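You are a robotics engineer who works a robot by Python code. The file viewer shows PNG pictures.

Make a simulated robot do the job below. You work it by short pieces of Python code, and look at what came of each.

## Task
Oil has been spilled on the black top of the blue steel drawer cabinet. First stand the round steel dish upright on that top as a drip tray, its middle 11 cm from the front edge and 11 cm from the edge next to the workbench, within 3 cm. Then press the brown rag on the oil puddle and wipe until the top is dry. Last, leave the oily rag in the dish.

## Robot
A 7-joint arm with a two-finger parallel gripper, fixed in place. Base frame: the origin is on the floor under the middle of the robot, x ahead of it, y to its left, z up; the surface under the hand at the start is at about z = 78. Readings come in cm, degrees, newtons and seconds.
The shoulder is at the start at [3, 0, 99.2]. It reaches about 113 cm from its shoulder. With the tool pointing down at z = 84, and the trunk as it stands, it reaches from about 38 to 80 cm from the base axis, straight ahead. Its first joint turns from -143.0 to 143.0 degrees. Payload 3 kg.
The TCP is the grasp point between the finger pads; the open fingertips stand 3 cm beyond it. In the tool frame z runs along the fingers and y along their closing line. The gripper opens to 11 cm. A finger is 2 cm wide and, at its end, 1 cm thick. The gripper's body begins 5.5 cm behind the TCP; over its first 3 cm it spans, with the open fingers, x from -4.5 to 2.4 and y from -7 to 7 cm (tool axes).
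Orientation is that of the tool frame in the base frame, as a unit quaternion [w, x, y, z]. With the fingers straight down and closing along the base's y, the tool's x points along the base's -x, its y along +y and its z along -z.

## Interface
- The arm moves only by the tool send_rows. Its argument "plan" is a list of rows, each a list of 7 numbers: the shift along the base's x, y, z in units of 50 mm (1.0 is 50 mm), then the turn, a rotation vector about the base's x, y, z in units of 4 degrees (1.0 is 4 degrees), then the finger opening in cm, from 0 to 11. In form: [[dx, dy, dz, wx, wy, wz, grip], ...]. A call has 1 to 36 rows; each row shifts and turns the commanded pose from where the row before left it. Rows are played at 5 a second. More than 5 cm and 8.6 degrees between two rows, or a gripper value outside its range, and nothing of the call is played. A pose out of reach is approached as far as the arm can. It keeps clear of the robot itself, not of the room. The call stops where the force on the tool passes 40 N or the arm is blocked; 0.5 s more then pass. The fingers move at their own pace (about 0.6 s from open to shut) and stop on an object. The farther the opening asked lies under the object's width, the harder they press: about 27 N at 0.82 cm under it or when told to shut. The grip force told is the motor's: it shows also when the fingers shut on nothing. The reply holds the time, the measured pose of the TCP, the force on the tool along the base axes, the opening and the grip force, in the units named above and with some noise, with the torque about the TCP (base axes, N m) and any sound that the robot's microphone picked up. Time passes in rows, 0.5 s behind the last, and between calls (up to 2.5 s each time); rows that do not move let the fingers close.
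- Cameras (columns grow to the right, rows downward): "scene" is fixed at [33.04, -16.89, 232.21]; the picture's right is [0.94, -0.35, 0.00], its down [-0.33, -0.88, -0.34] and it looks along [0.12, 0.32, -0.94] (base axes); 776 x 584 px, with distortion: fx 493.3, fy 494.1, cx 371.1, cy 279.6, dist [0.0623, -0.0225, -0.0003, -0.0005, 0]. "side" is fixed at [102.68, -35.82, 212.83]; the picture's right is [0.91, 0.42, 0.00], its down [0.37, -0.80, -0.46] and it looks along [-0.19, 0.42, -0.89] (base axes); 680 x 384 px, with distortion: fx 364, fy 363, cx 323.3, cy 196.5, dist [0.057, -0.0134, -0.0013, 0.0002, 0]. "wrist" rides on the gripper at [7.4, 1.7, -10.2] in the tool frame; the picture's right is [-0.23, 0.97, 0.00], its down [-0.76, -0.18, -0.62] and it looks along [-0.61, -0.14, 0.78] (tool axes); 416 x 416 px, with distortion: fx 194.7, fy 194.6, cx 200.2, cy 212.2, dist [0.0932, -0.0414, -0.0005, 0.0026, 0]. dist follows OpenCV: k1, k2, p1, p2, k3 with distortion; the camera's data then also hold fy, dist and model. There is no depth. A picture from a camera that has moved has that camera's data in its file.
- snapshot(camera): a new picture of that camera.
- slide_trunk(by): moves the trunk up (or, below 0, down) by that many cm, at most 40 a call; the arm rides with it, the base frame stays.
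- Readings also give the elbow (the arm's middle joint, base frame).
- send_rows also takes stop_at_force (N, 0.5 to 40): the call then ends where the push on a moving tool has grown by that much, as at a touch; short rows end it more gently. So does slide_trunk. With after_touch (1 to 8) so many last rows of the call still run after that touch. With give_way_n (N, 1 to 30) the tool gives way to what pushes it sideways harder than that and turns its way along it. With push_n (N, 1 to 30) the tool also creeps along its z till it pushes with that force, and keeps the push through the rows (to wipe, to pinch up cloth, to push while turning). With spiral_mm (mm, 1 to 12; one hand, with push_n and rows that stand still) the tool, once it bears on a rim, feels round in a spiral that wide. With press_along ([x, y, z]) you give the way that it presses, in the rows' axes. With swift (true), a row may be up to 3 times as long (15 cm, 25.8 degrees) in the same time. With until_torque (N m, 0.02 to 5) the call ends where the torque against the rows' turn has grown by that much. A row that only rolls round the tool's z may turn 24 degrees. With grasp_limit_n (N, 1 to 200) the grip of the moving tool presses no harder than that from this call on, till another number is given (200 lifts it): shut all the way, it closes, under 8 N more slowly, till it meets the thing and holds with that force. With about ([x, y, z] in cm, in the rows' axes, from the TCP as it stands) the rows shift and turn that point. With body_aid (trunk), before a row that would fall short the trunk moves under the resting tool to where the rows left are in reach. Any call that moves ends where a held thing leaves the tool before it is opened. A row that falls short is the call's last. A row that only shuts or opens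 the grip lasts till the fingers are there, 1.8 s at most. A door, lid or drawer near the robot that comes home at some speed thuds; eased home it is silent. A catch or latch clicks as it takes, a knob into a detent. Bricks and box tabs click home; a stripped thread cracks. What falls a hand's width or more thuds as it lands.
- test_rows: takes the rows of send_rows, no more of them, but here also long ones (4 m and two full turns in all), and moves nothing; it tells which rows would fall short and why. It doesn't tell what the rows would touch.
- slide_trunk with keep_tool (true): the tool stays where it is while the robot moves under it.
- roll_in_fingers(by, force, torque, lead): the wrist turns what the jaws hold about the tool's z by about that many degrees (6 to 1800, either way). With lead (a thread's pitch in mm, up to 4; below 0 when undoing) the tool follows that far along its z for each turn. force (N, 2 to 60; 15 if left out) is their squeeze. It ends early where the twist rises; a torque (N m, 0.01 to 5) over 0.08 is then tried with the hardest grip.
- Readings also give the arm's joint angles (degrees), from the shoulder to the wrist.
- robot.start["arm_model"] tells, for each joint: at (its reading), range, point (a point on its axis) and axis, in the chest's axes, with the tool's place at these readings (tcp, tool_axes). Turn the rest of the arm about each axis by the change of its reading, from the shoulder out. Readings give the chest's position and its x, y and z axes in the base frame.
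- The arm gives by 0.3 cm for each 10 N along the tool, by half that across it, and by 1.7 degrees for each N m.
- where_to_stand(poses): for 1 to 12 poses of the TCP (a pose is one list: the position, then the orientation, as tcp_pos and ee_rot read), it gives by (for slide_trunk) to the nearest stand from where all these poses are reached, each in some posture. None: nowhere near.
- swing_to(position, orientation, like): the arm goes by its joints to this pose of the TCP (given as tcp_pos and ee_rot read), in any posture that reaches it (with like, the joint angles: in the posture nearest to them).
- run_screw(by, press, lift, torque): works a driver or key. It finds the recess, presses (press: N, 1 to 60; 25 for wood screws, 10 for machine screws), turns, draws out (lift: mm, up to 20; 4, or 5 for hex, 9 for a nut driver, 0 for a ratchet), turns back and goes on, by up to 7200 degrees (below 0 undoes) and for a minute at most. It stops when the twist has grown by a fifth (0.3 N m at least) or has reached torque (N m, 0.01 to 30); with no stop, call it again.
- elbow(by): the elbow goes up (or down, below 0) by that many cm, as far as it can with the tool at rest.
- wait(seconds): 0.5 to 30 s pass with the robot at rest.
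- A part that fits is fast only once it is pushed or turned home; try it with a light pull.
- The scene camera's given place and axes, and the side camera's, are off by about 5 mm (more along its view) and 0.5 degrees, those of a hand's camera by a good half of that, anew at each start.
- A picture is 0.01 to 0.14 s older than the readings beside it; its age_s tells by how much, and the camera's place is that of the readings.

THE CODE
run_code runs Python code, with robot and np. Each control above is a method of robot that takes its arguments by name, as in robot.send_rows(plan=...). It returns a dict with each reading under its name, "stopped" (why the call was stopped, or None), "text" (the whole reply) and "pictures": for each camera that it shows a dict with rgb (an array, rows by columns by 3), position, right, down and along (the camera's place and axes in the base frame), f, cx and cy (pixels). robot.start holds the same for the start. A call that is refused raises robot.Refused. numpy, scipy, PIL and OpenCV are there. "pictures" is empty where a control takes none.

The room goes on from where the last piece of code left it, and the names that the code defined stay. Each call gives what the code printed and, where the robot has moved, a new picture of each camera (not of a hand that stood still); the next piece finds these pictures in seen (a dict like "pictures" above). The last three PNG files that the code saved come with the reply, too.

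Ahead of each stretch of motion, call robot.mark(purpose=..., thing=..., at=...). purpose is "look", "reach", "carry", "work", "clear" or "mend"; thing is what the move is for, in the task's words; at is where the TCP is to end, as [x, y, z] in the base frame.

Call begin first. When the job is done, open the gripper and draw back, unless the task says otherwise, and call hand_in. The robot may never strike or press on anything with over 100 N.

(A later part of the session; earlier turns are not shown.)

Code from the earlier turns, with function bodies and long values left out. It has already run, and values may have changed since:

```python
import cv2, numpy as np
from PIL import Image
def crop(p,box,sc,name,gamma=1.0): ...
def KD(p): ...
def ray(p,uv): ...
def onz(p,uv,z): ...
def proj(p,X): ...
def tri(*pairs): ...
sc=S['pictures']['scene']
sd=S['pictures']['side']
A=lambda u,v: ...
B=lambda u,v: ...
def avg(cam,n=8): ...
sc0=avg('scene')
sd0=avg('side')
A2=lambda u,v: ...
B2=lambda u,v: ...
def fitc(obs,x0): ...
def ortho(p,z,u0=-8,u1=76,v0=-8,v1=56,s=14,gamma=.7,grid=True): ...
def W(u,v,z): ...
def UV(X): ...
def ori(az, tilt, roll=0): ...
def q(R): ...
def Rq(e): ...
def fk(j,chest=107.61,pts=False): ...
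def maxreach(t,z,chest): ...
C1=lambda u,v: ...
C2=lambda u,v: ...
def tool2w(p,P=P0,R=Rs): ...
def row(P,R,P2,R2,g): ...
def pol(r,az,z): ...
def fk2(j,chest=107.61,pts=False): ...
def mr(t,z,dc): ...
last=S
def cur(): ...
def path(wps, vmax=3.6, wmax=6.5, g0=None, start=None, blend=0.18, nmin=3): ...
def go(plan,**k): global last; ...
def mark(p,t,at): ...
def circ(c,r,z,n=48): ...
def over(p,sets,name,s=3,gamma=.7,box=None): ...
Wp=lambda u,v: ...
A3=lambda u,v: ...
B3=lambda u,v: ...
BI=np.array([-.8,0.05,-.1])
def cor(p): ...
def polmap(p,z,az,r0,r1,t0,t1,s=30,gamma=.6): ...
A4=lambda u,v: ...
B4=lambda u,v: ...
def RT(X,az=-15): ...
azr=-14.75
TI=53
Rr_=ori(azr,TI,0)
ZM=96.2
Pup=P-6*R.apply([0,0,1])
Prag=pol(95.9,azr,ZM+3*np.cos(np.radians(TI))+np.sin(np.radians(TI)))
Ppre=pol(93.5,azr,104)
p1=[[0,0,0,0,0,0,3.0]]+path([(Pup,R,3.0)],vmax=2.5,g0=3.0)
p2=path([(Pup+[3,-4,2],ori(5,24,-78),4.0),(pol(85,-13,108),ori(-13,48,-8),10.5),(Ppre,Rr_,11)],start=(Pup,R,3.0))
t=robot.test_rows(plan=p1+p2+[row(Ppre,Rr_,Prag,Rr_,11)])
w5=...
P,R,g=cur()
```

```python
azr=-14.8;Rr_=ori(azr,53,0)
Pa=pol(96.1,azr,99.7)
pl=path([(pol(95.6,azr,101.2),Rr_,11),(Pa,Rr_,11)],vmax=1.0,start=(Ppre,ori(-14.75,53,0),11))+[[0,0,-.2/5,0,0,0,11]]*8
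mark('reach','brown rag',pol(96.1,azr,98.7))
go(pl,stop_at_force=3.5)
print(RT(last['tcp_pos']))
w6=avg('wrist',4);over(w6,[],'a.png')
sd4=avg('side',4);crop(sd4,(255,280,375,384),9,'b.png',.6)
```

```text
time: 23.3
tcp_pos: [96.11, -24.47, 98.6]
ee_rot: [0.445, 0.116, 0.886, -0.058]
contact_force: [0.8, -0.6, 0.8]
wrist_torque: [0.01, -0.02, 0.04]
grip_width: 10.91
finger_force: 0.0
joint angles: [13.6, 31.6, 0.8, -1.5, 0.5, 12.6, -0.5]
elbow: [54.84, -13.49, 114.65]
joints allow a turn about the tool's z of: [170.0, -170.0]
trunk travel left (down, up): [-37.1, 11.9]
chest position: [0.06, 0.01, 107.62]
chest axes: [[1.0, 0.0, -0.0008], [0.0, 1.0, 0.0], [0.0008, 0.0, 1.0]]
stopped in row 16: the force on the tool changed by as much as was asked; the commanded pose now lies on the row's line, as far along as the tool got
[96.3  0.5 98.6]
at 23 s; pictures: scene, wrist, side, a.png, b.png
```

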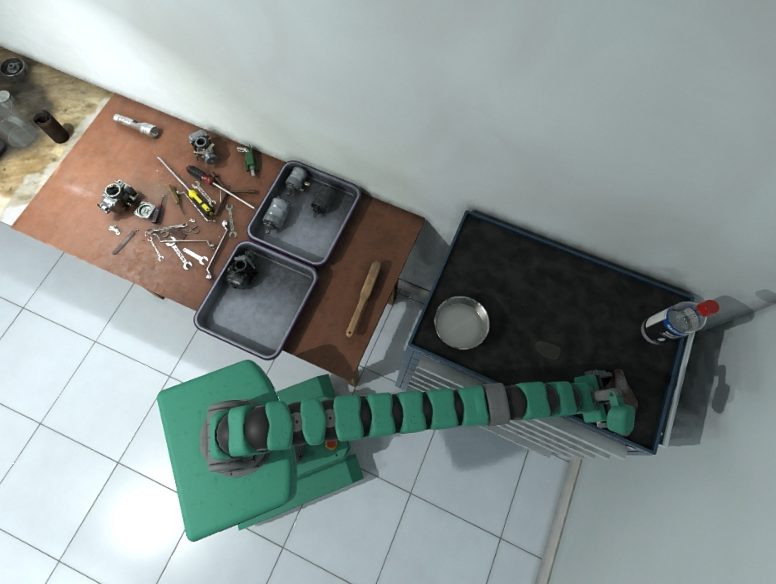

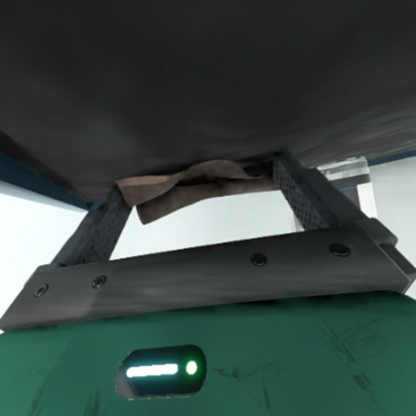

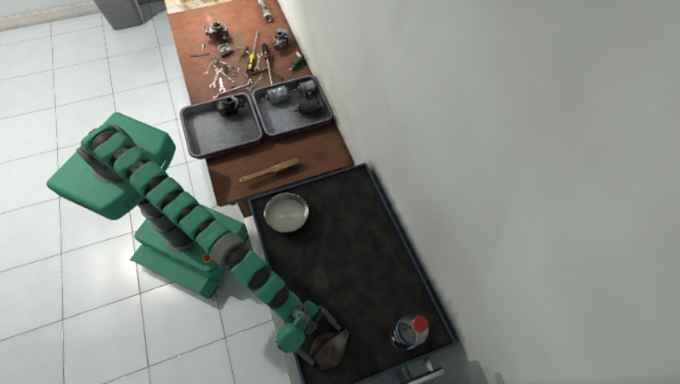

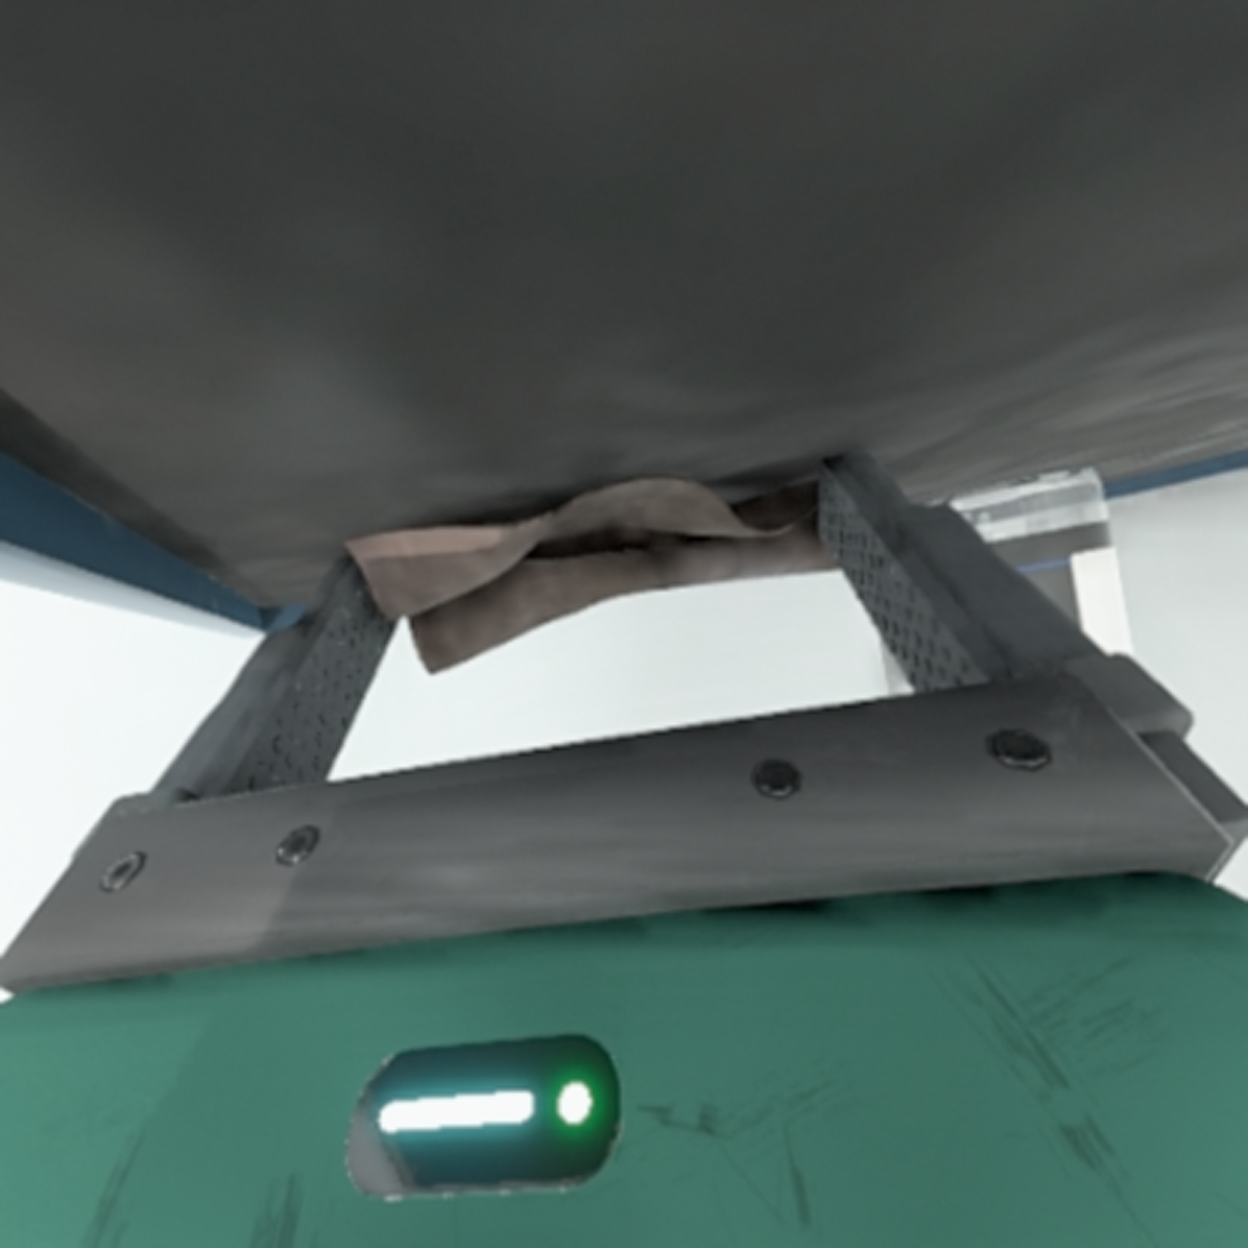

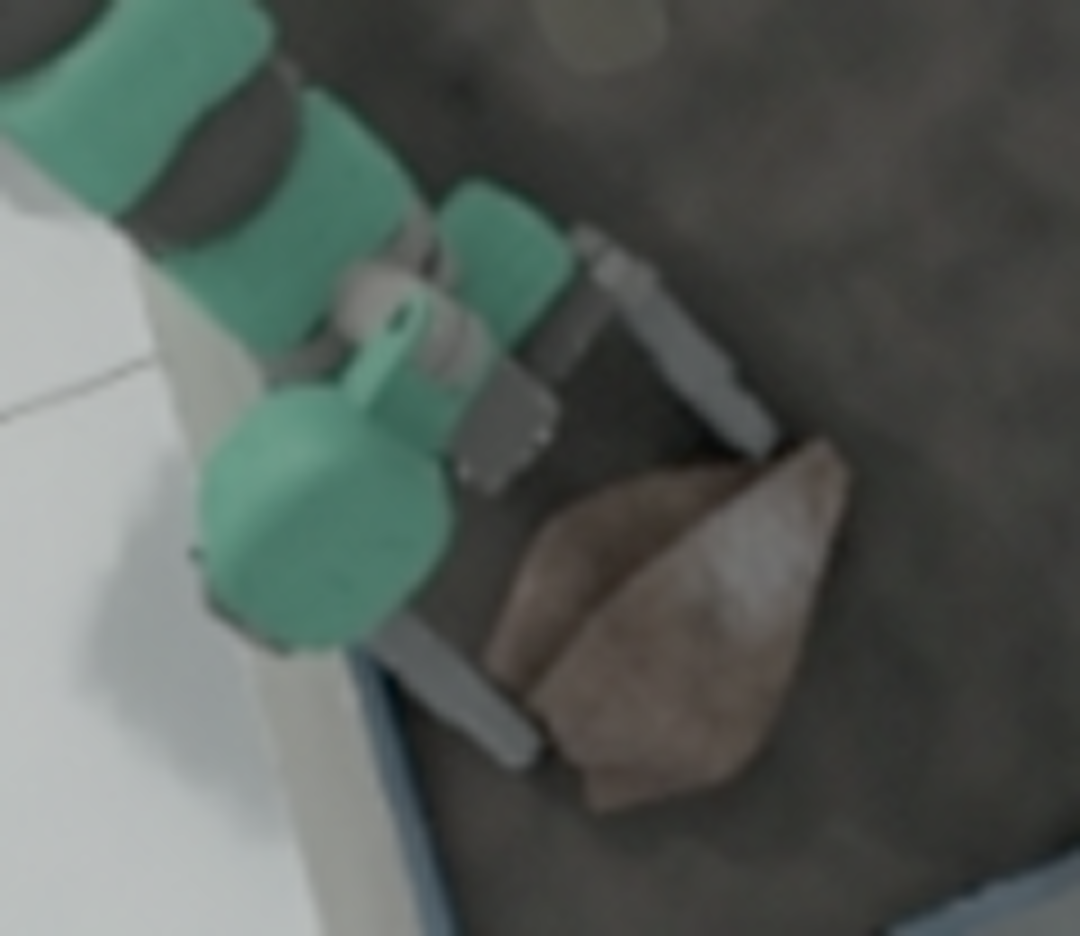

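```python
mark('reach','brown rag',last['tcp_pos'])
go([[0,0,0.002,0,0,0,g] for g in (9,7,5,3)]+[[0,0,0,0,0,0,0]])
w7=avg('wrist',4);over(w7,[],'a.png')
sd4=avg('side',4);crop(sd4,(255,280,375,384),9,'b.png',.6)
sc4=avg('scene',4);crop(sc4,(560,345,680,450),9,'c.png',.6)
```

```text
time: 25.8
tcp_pos: [96.0, -24.54, 98.53]
ee_rot: [0.44, 0.115, 0.889, -0.057]
contact_force: [0.1, -0.3, 1.5]
wrist_torque: [-0.01, -0.06, -0.01]
grip_width: 0.34
finger_force: 26.8
joint angles: [13.5, 32.7, 1.0, -3.3, 0.8, 14.2, -0.7]
elbow: [54.38, -13.79, 113.44]
joints allow a turn about the tool's z of: [170.0, -170.0]
trunk travel left (down, up): [-37.1, 11.9]
chest position: [0.05, 0.01, 107.62]
chest axes: [[1.0, 0.0, -0.0007], [0.0, 1.0, 0.0], [0.0007, 0.0, 1.0]]
at 26 s; pictures: scene, wrist, side, a.png, b.png, c.png
```

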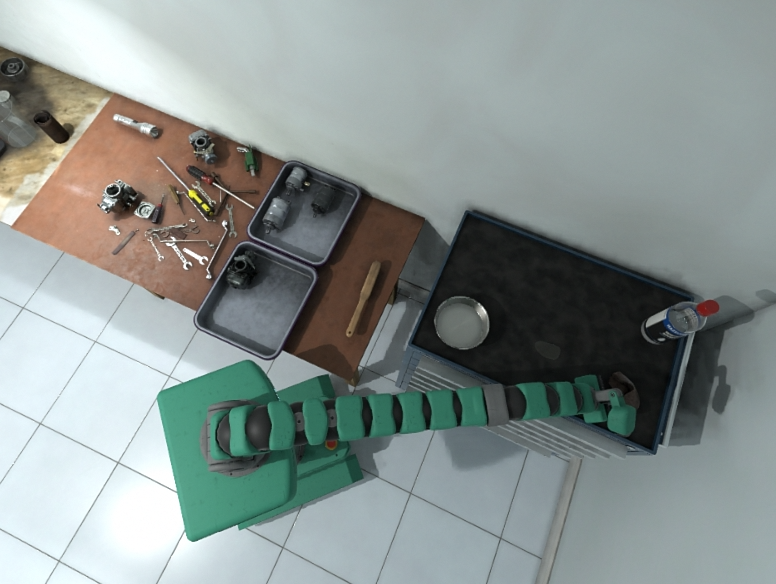

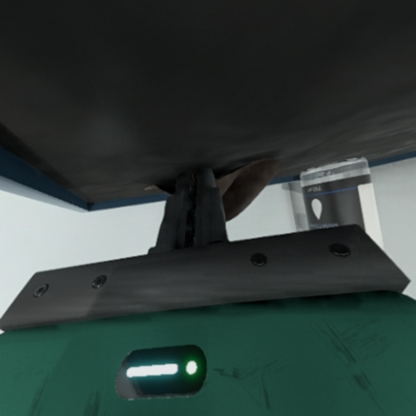

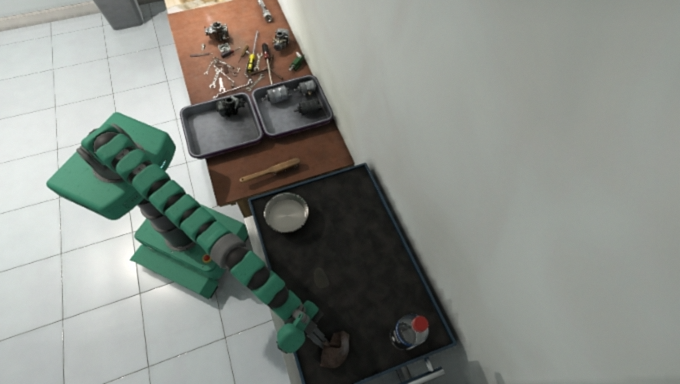

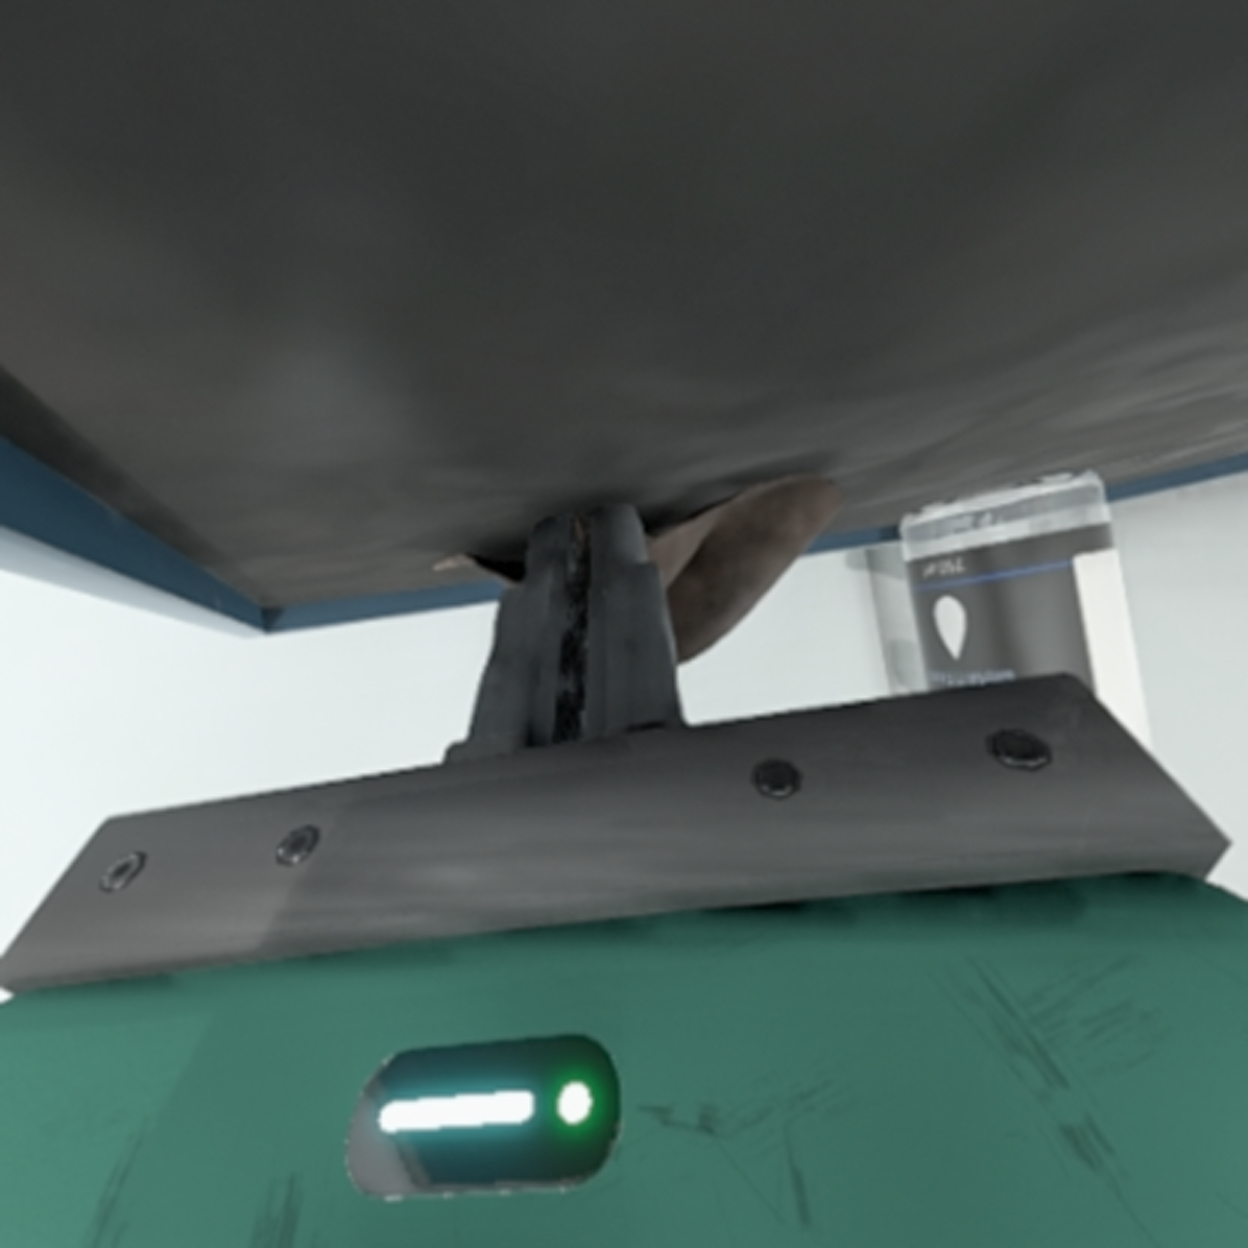

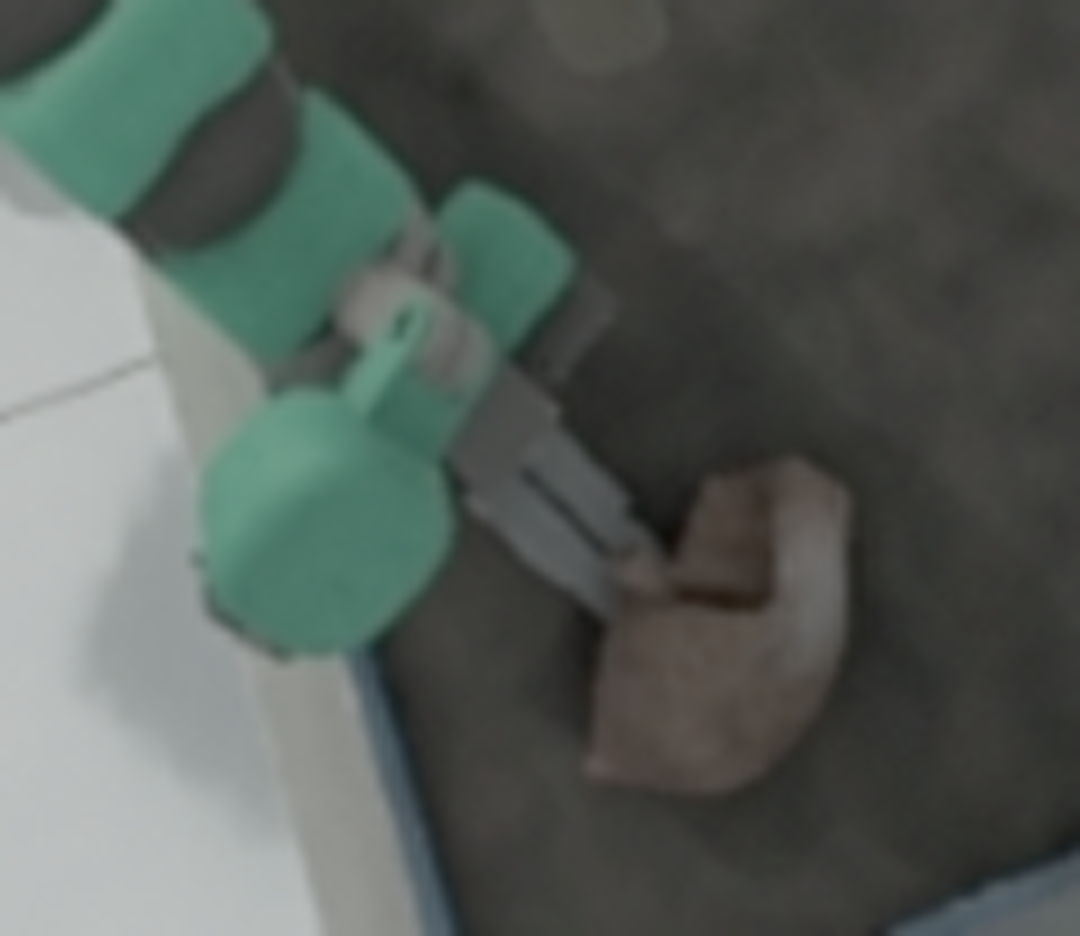

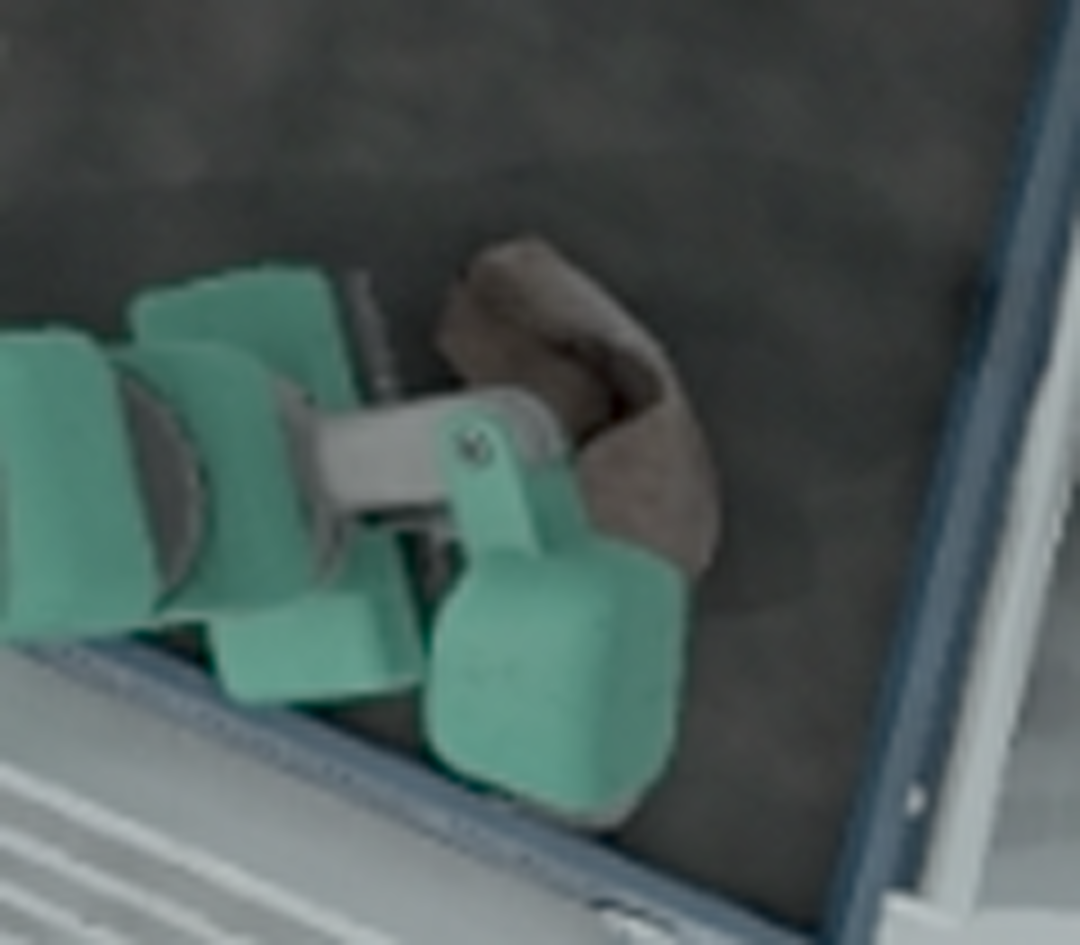

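```python
PU=onz(cor(sc),A(636,640),96.1)/2+onz(cor(sd),B(456,642),96.1)/2;print(PU)
azp=np.degrees(np.arctan2(PU[1],PU[0]-3));rp=np.hypot(PU[0]-3,PU[1]);print(azp,rp)
P,R,g=cur()
Rw=ori(azp,28,0);Pab=pol(rp-3.0,azp,108.5)
pl=path([(pol(94,-14.5,103),ori(-14.5,50),0),(pol(88,-10.5,108.5),ori(-10.5,39),0),(Pab,Rw,0)],vmax=2.0,wmax=4,g0=0)
t=robot.test_rows(plan=pl);print(len(pl),t['text'])
def views(box_sd=(265,225,385,330),box_sc=(490,295,610,400)):
    global wv,sdv,scv
    wv=avg('wrist',4);over(wv,[],'a.png',s=2)
    sdv=avg('side',6);crop(sdv,box_sd,8,'b.png',.6)
    scv=avg('scene',6);crop(scv,box_sc,8,'c.png',.6)
if 'every row' in t['text']:
    mark('carry','brown rag',Pab);go(pl);views()
```

```text
[88.15600001 -7.54402823 96.1       ]
-5.062655435599379 85.48951222161864
15 every row is in reach
time: 29.5
tcp_pos: [85.08, -7.31, 108.63]
ee_rot: [0.241, 0.045, 0.969, -0.011]
contact_force: [-0.2, 0.3, 0.0]
wrist_torque: [0.02, -0.02, -0.02]
grip_width: 0.33
finger_force: 26.5
joint angles: [7.1, 21.0, -1.4, 7.3, 0.9, 19.9, 0.7]
elbow: [50.47, -4.41, 133.88]
joints allow a turn about the tool's z of: [180.0, -180.0]
trunk travel left (down, up): [-37.1, 11.9]
chest position: [0.06, 0.01, 107.62]
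chest axes: [[1.0, 0.0, -0.0009], [0.0, 1.0, 0.0], [0.0009, 0.0, 1.0]]
at 30 s; pictures: scene, wrist, side, a.png, b.png, c.png
```

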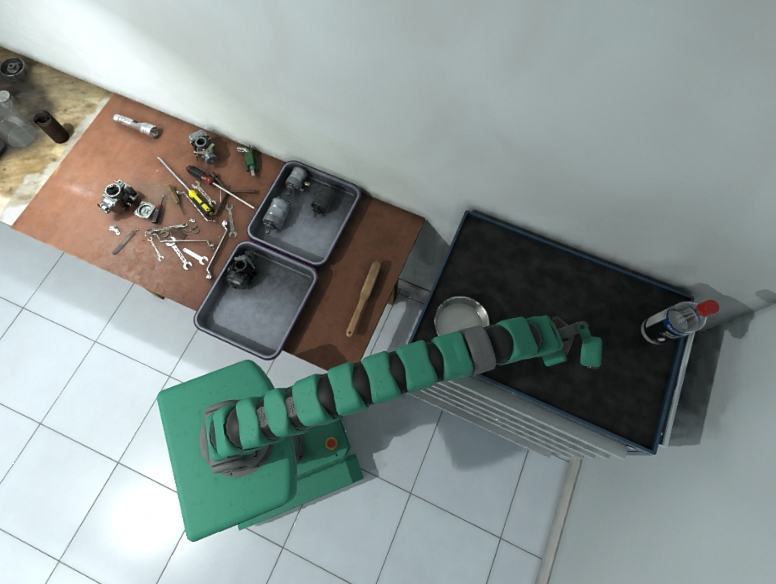

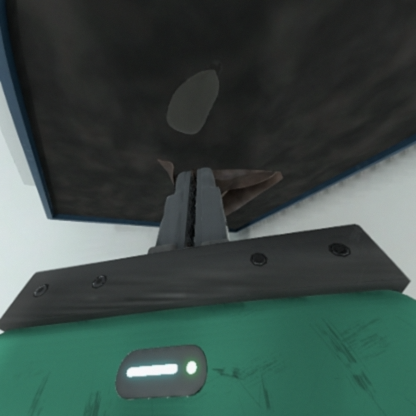

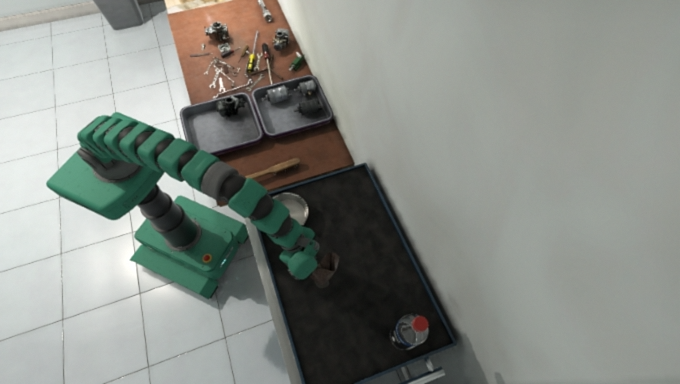

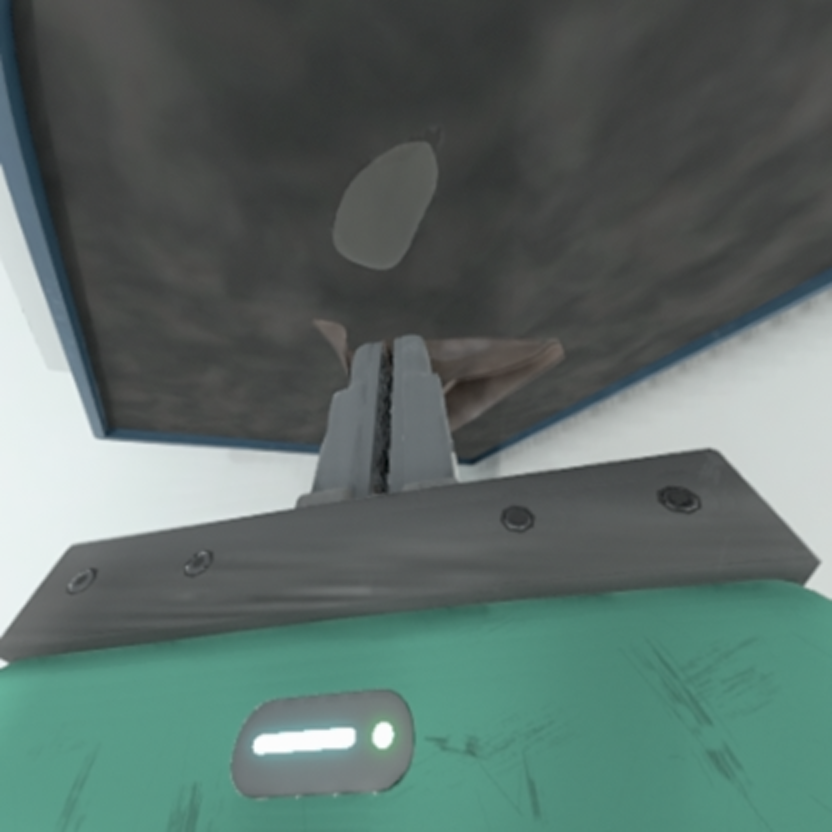

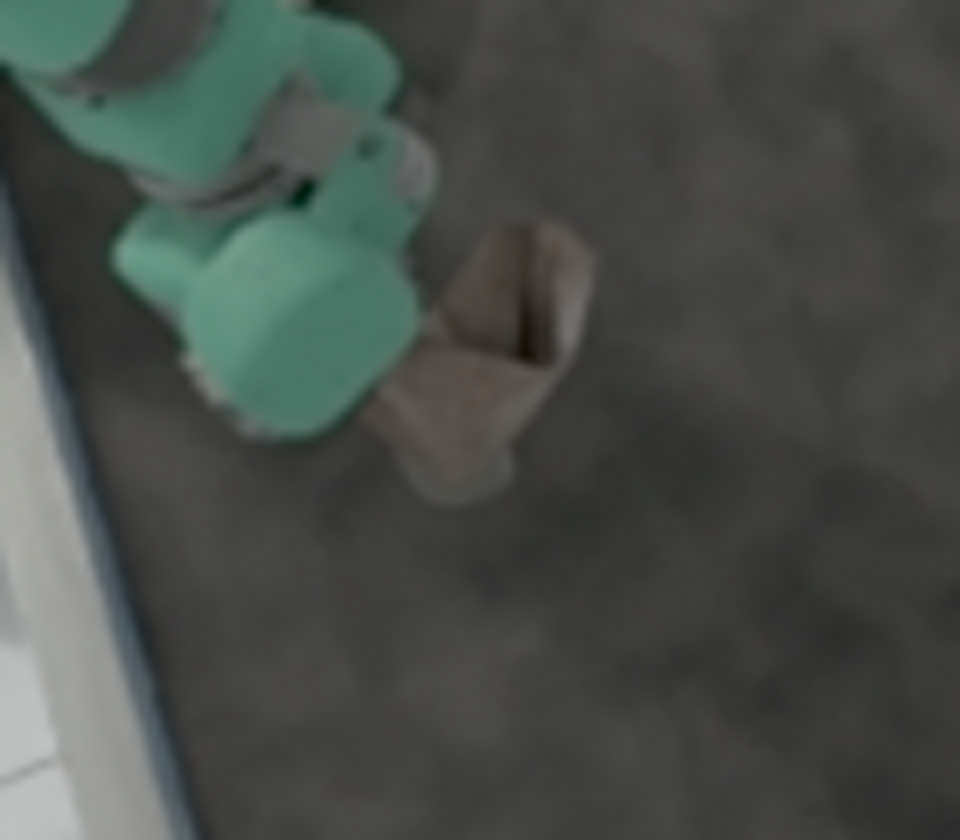

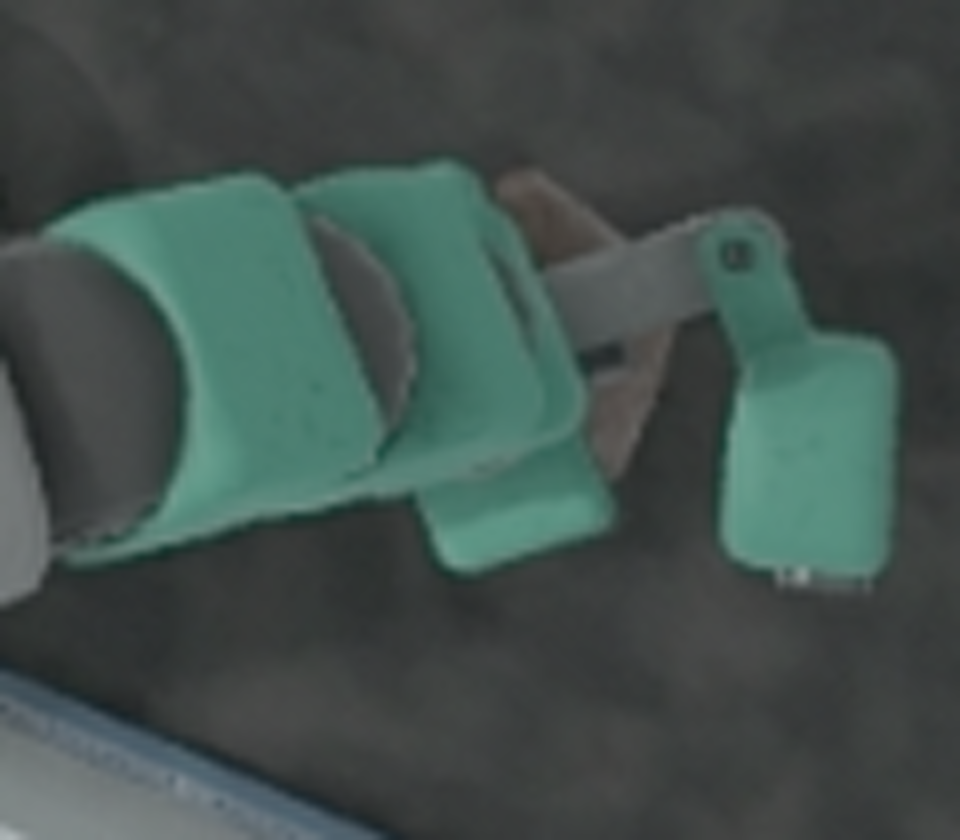

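```python
wpud=wv
W2=lambda u,v:((u+.5)/2-.5,(v+.5)/2-.5)
out=[(420,141),(433,150),(438,180),(428,210),(412,245),(395,266),(375,269),(350,261),(334,243),(335,215),(348,185),(375,160),(400,145),(440,125)]
PO=np.array([onz(wv,W2(*u),96.05) for u in out]);print(np.array([RT(x,azp) for x in PO])[:,:2].tolist())
B5=lambda u,v:(265+(u+.5)/8-.5,225+(v+.5)/8-.5);A5=lambda u,v:(490+(u+.5)/8-.5,295+(v+.5)/8-.5)
X,e=tri((wv,W2(560,340)),(cor(sd),B5(550,222)),(cor(sc),A5(530,170)));print('left',RT(X,azp),e)
X,e=tri((wv,W2(314,320)),(cor(sd),B5(365,420)));print('right',RT(X,azp),e)
X,e=tri((wv,W2(314,320)),(cor(sd),B5(450,478)));print('right2',RT(X,azp),e)
X,e=tri((cor(sc),A5(615,480)),(cor(sd),B5(450,478)));print('right far',RT(X,azp),e)
X,e=tri((cor(sc),A5(672,330)),(cor(sd),B5(560,370)));print('far',RT(X,azp),e)
Image.fromarray(np.hstack([polmap(p,96.05,azp,76,96,-10,10) for p in (wv,cor(sc0))])).save('a.png')
crop(wv,(140,40,300,230),6,'b.png',.6)
```

```text
[[82.5, 2.2], [83.0, 2.7], [84.4, 2.8], [85.8, 2.1], [87.6, 0.9], [88.7, -0.3], [88.6, -1.5], [87.6, -2.7], [86.2, -3.2], [84.7, -2.5], [83.4, -1.4], [82.7, 0.1], [82.4, 1.3], [82.1, 3.1]]
left [ 86.5   6.7 105.2] [0.44, 0.47, 0.76]
right [ 83.4  -3.2 103.4] [0.07, 0.07]
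right2 [ 86.6  -3.7 101. ] [0.86, 0.86]
right far [ 87.2  -3.  101.9] [0.11, 0.11]
far [ 89.2   1.1 106.2] [0.36, 0.36]
at 30 s; pictures: a.png, b.png
```

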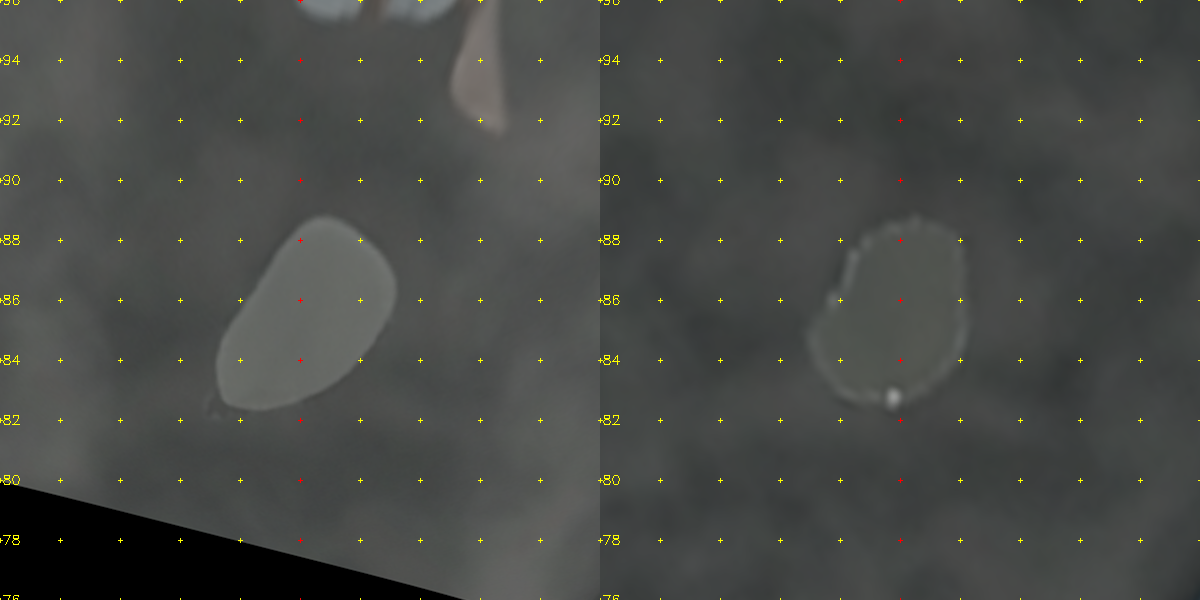

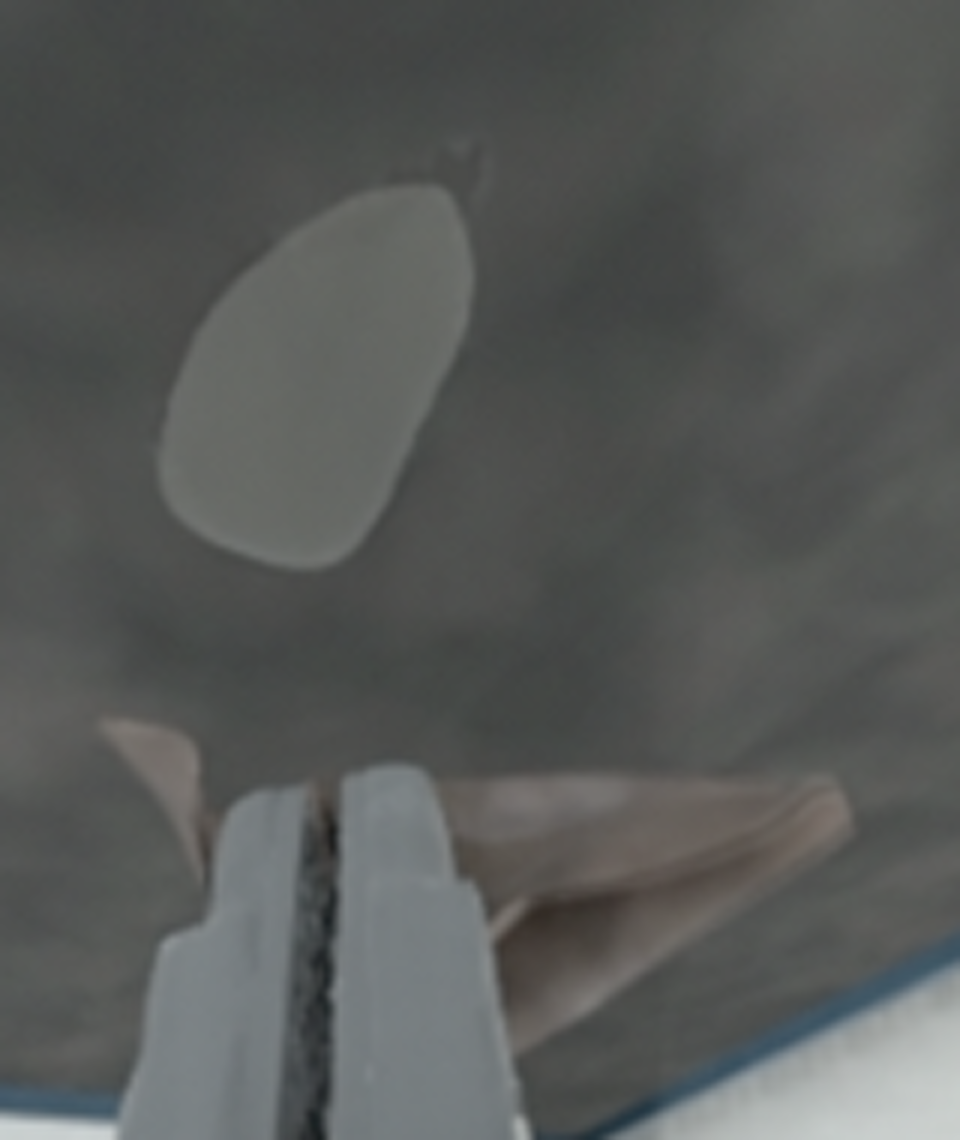

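```python
a_=np.radians(azp);er=np.array([np.cos(a_),np.sin(a_),0]);et=np.array([-np.sin(a_),np.cos(a_),0])
def Q(r,t,z): return np.array([3,0,z])+r*er+t*et
Rw2=ori(azp,22,0)
pl=path([(Q(80.8,-.3,103.3),Rw2,0),(Q(82.8,-.3,100.0),Rw2,0)],vmax=1.0,start=(Pab,Rw,0))+[[0,0,-.2/5,0,0,0,0]]*7
t=robot.test_rows(plan=pl);print(len(pl),t['text'])
if 'every row' in t['text']:
    mark('work','brown rag on the oil puddle',Q(82.8,-.3,99.2));go(pl,stop_at_force=5);print(RT(last['tcp_pos'],azp));views()
```

```text
19 every row is in reach
time: 35.9
tcp_pos: [85.33, -7.8, 99.33]
ee_rot: [0.194, 0.045, 0.98, -0.012]
contact_force: [-0.4, 0.3, 2.9]
wrist_torque: [0.01, -0.03, -0.03]
grip_width: 0.33
finger_force: 27.0
joint angles: [7.1, 24.4, -1.3, 5.6, 0.3, 20.7, 0.6]
elbow: [53.41, -4.54, 127.51]
joints allow a turn about the tool's z of: [180.0, -180.0]
trunk travel left (down, up): [-37.1, 11.9]
chest position: [0.06, 0.01, 107.62]
chest axes: [[1.0, 0.0, -0.0008], [0.0, 1.0, 0.0], [0.0008, 0.0, 1.0]]
stopped in row 19: the force on the tool changed by as much as was asked; the commanded pose now lies on the row's line, as far along as the tool got
[82.7 -0.5 99.3]
at 36 s; pictures: scene, wrist, side, a.png, b.png, c.png
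```

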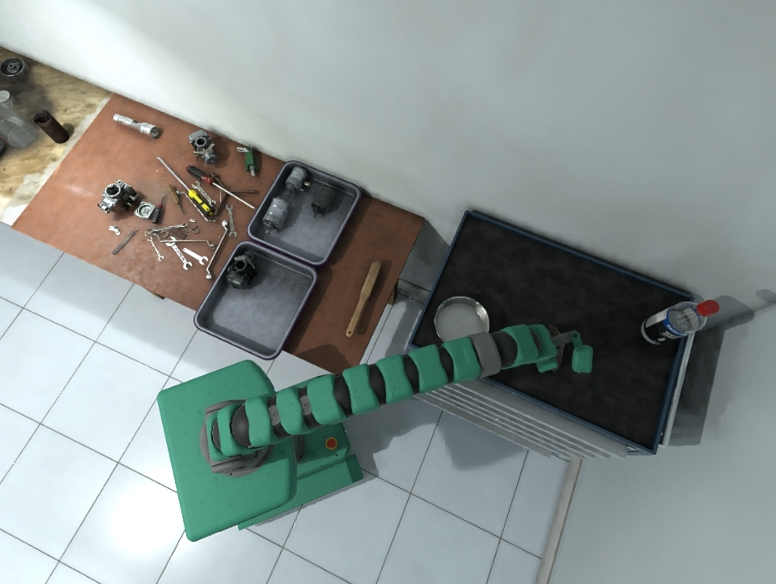

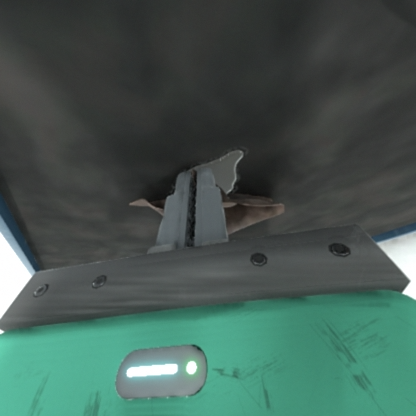

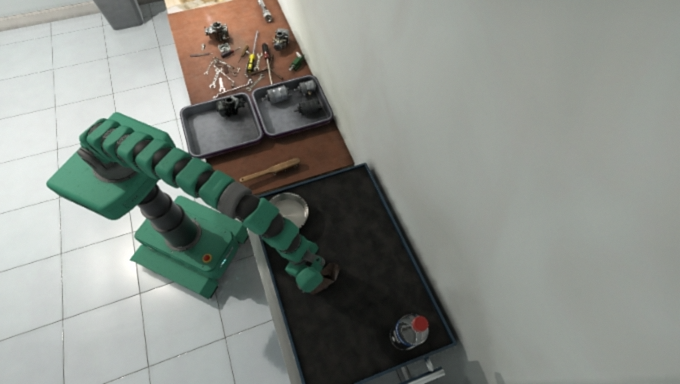

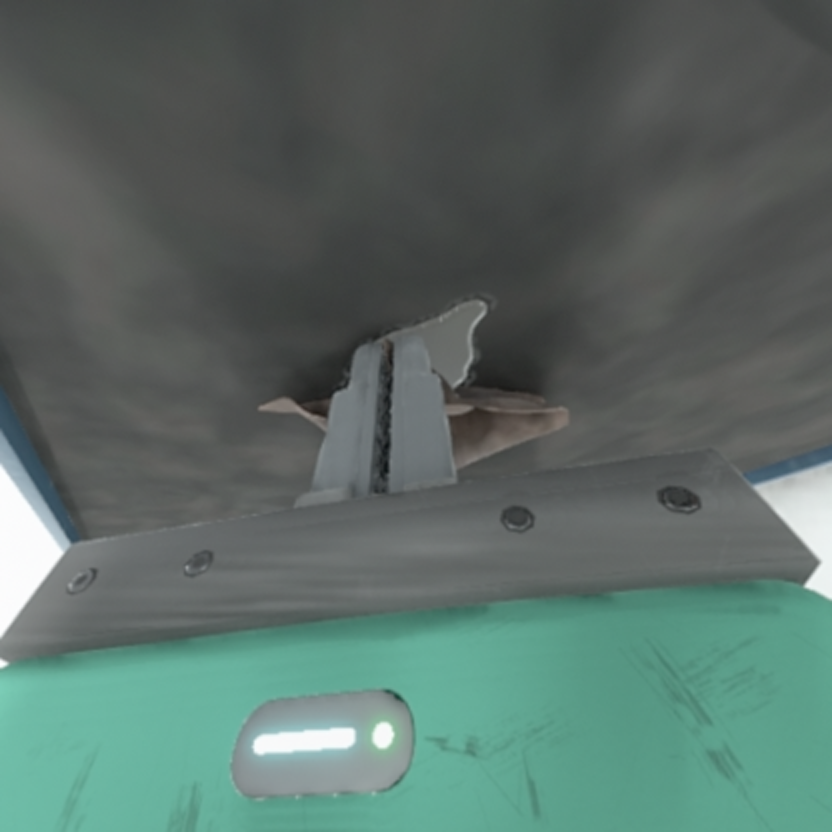

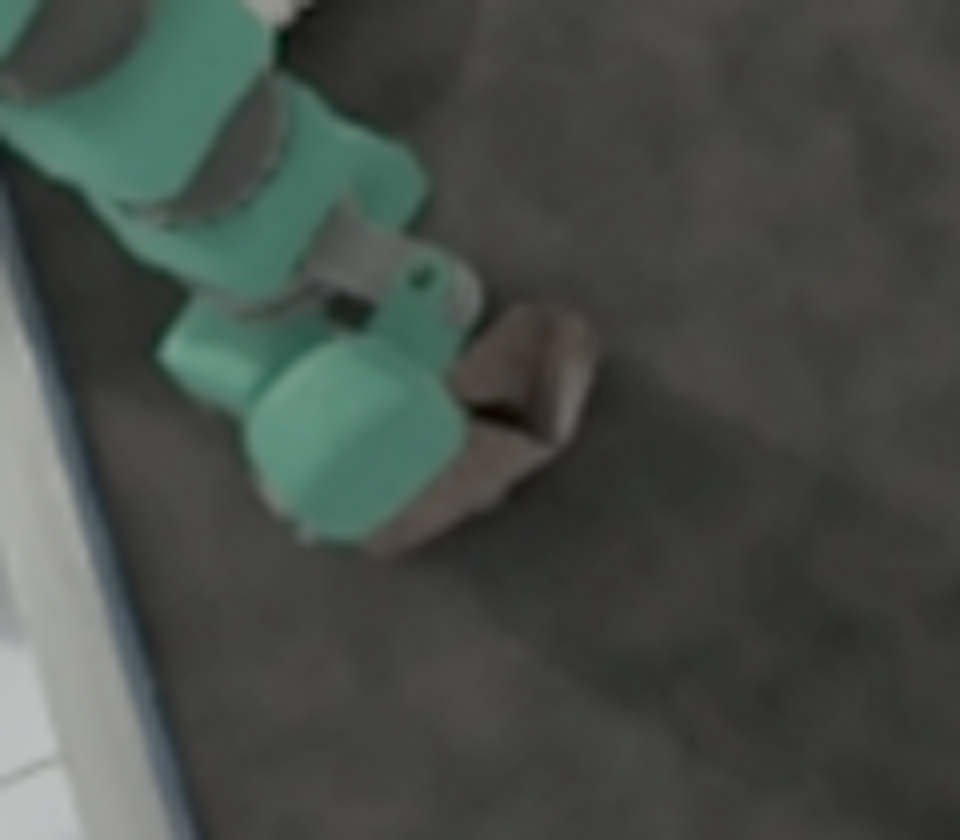

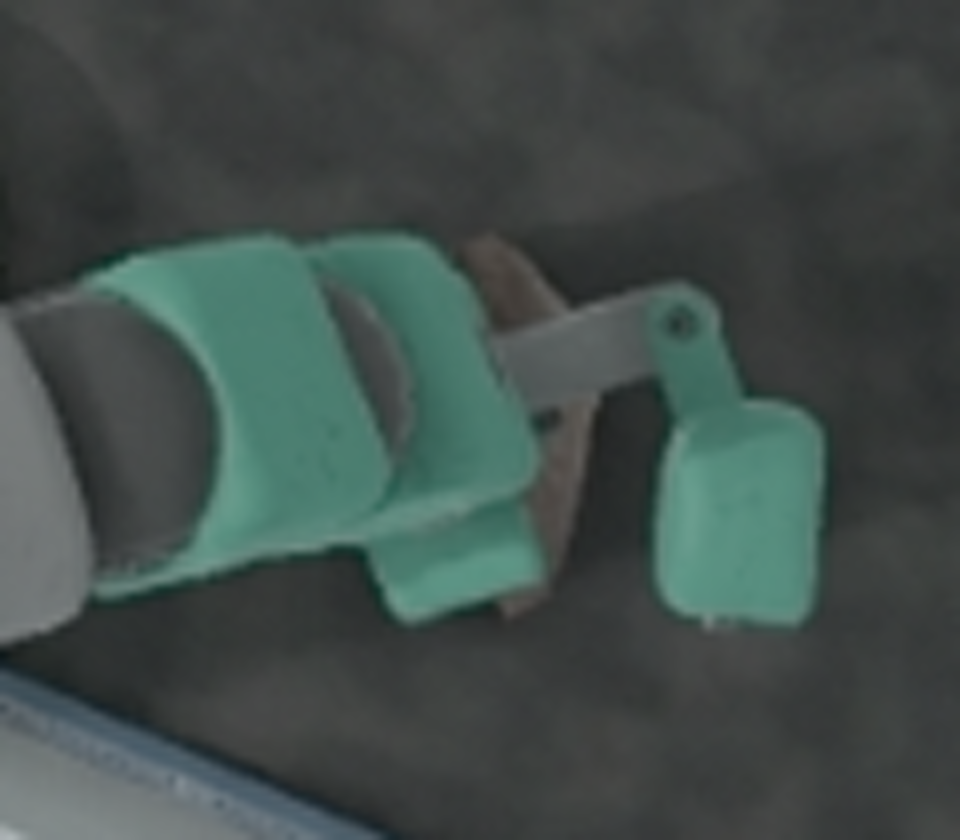

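```python
from scipy.interpolate import CubicSpline
def stroke(pts,step=0.6,tilts=None):
    pts=np.array(pts,float);s=np.r_[0,np.cumsum(np.linalg.norm(np.diff(pts,axis=0),axis=1))]
    n=min(36,int(np.ceil(s[-1]/step)));ss=np.linspace(0,s[-1],n+1);X=CubicSpline(s,pts,bc_type='natural')(ss)
    T=np.interp(ss,s,tilts) if tilts is not None else np.zeros(n+1)
    return [[float(x) for x in row(Q(*X[i],0),ori(azp,T[i]),Q(*X[i+1],0),ori(azp,T[i+1]),0)] for i in range(n)]
pl=stroke([(82.7,-.4),(81.5,1.6),(79,2.2),(77.5,.8),(78.8,-1.0),(81.5,-1.2),(84.3,-.6)],step=.55)
t=robot.test_rows(plan=pl);print(len(pl),t['text'])
if 'every row' in t['text']:
    mark('work','wipe the oil puddle with the brown rag',Q(84.3,-.6,99.2));go(pl,push_n=6,press_along=[0,0,-1]);print(RT(last['tcp_pos'],azp));views()
    crop(wv,(90,60,330,260),4,'a.png',.6)
```

```text
27 every row is in reach
time: 41.7
tcp_pos: [86.98, -8.02, 99.19]
ee_rot: [0.194, 0.045, 0.98, -0.012]
contact_force: [-1.8, -1.5, 3.4]
wrist_torque: [-0.04, -0.06, -0.02]
grip_width: 0.33
finger_force: 27.6
joint angles: [6.5, 26.3, -0.8, 2.6, -0.1, 22.8, 0.3]
elbow: [53.99, -4.97, 124.91]
joints allow a turn about the tool's z of: [180.0, -180.0]
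trunk travel left (down, up): [-37.1, 11.9]
chest position: [0.02, 0.01, 107.62]
chest axes: [[1.0, 0.0, -0.0004], [0.0, 1.0, 0.0], [0.0004, 0.0, 1.0]]
[84.4 -0.6 99.2]
at 42 s; pictures: scene, wrist, side, b.png, c.png, a.png
```

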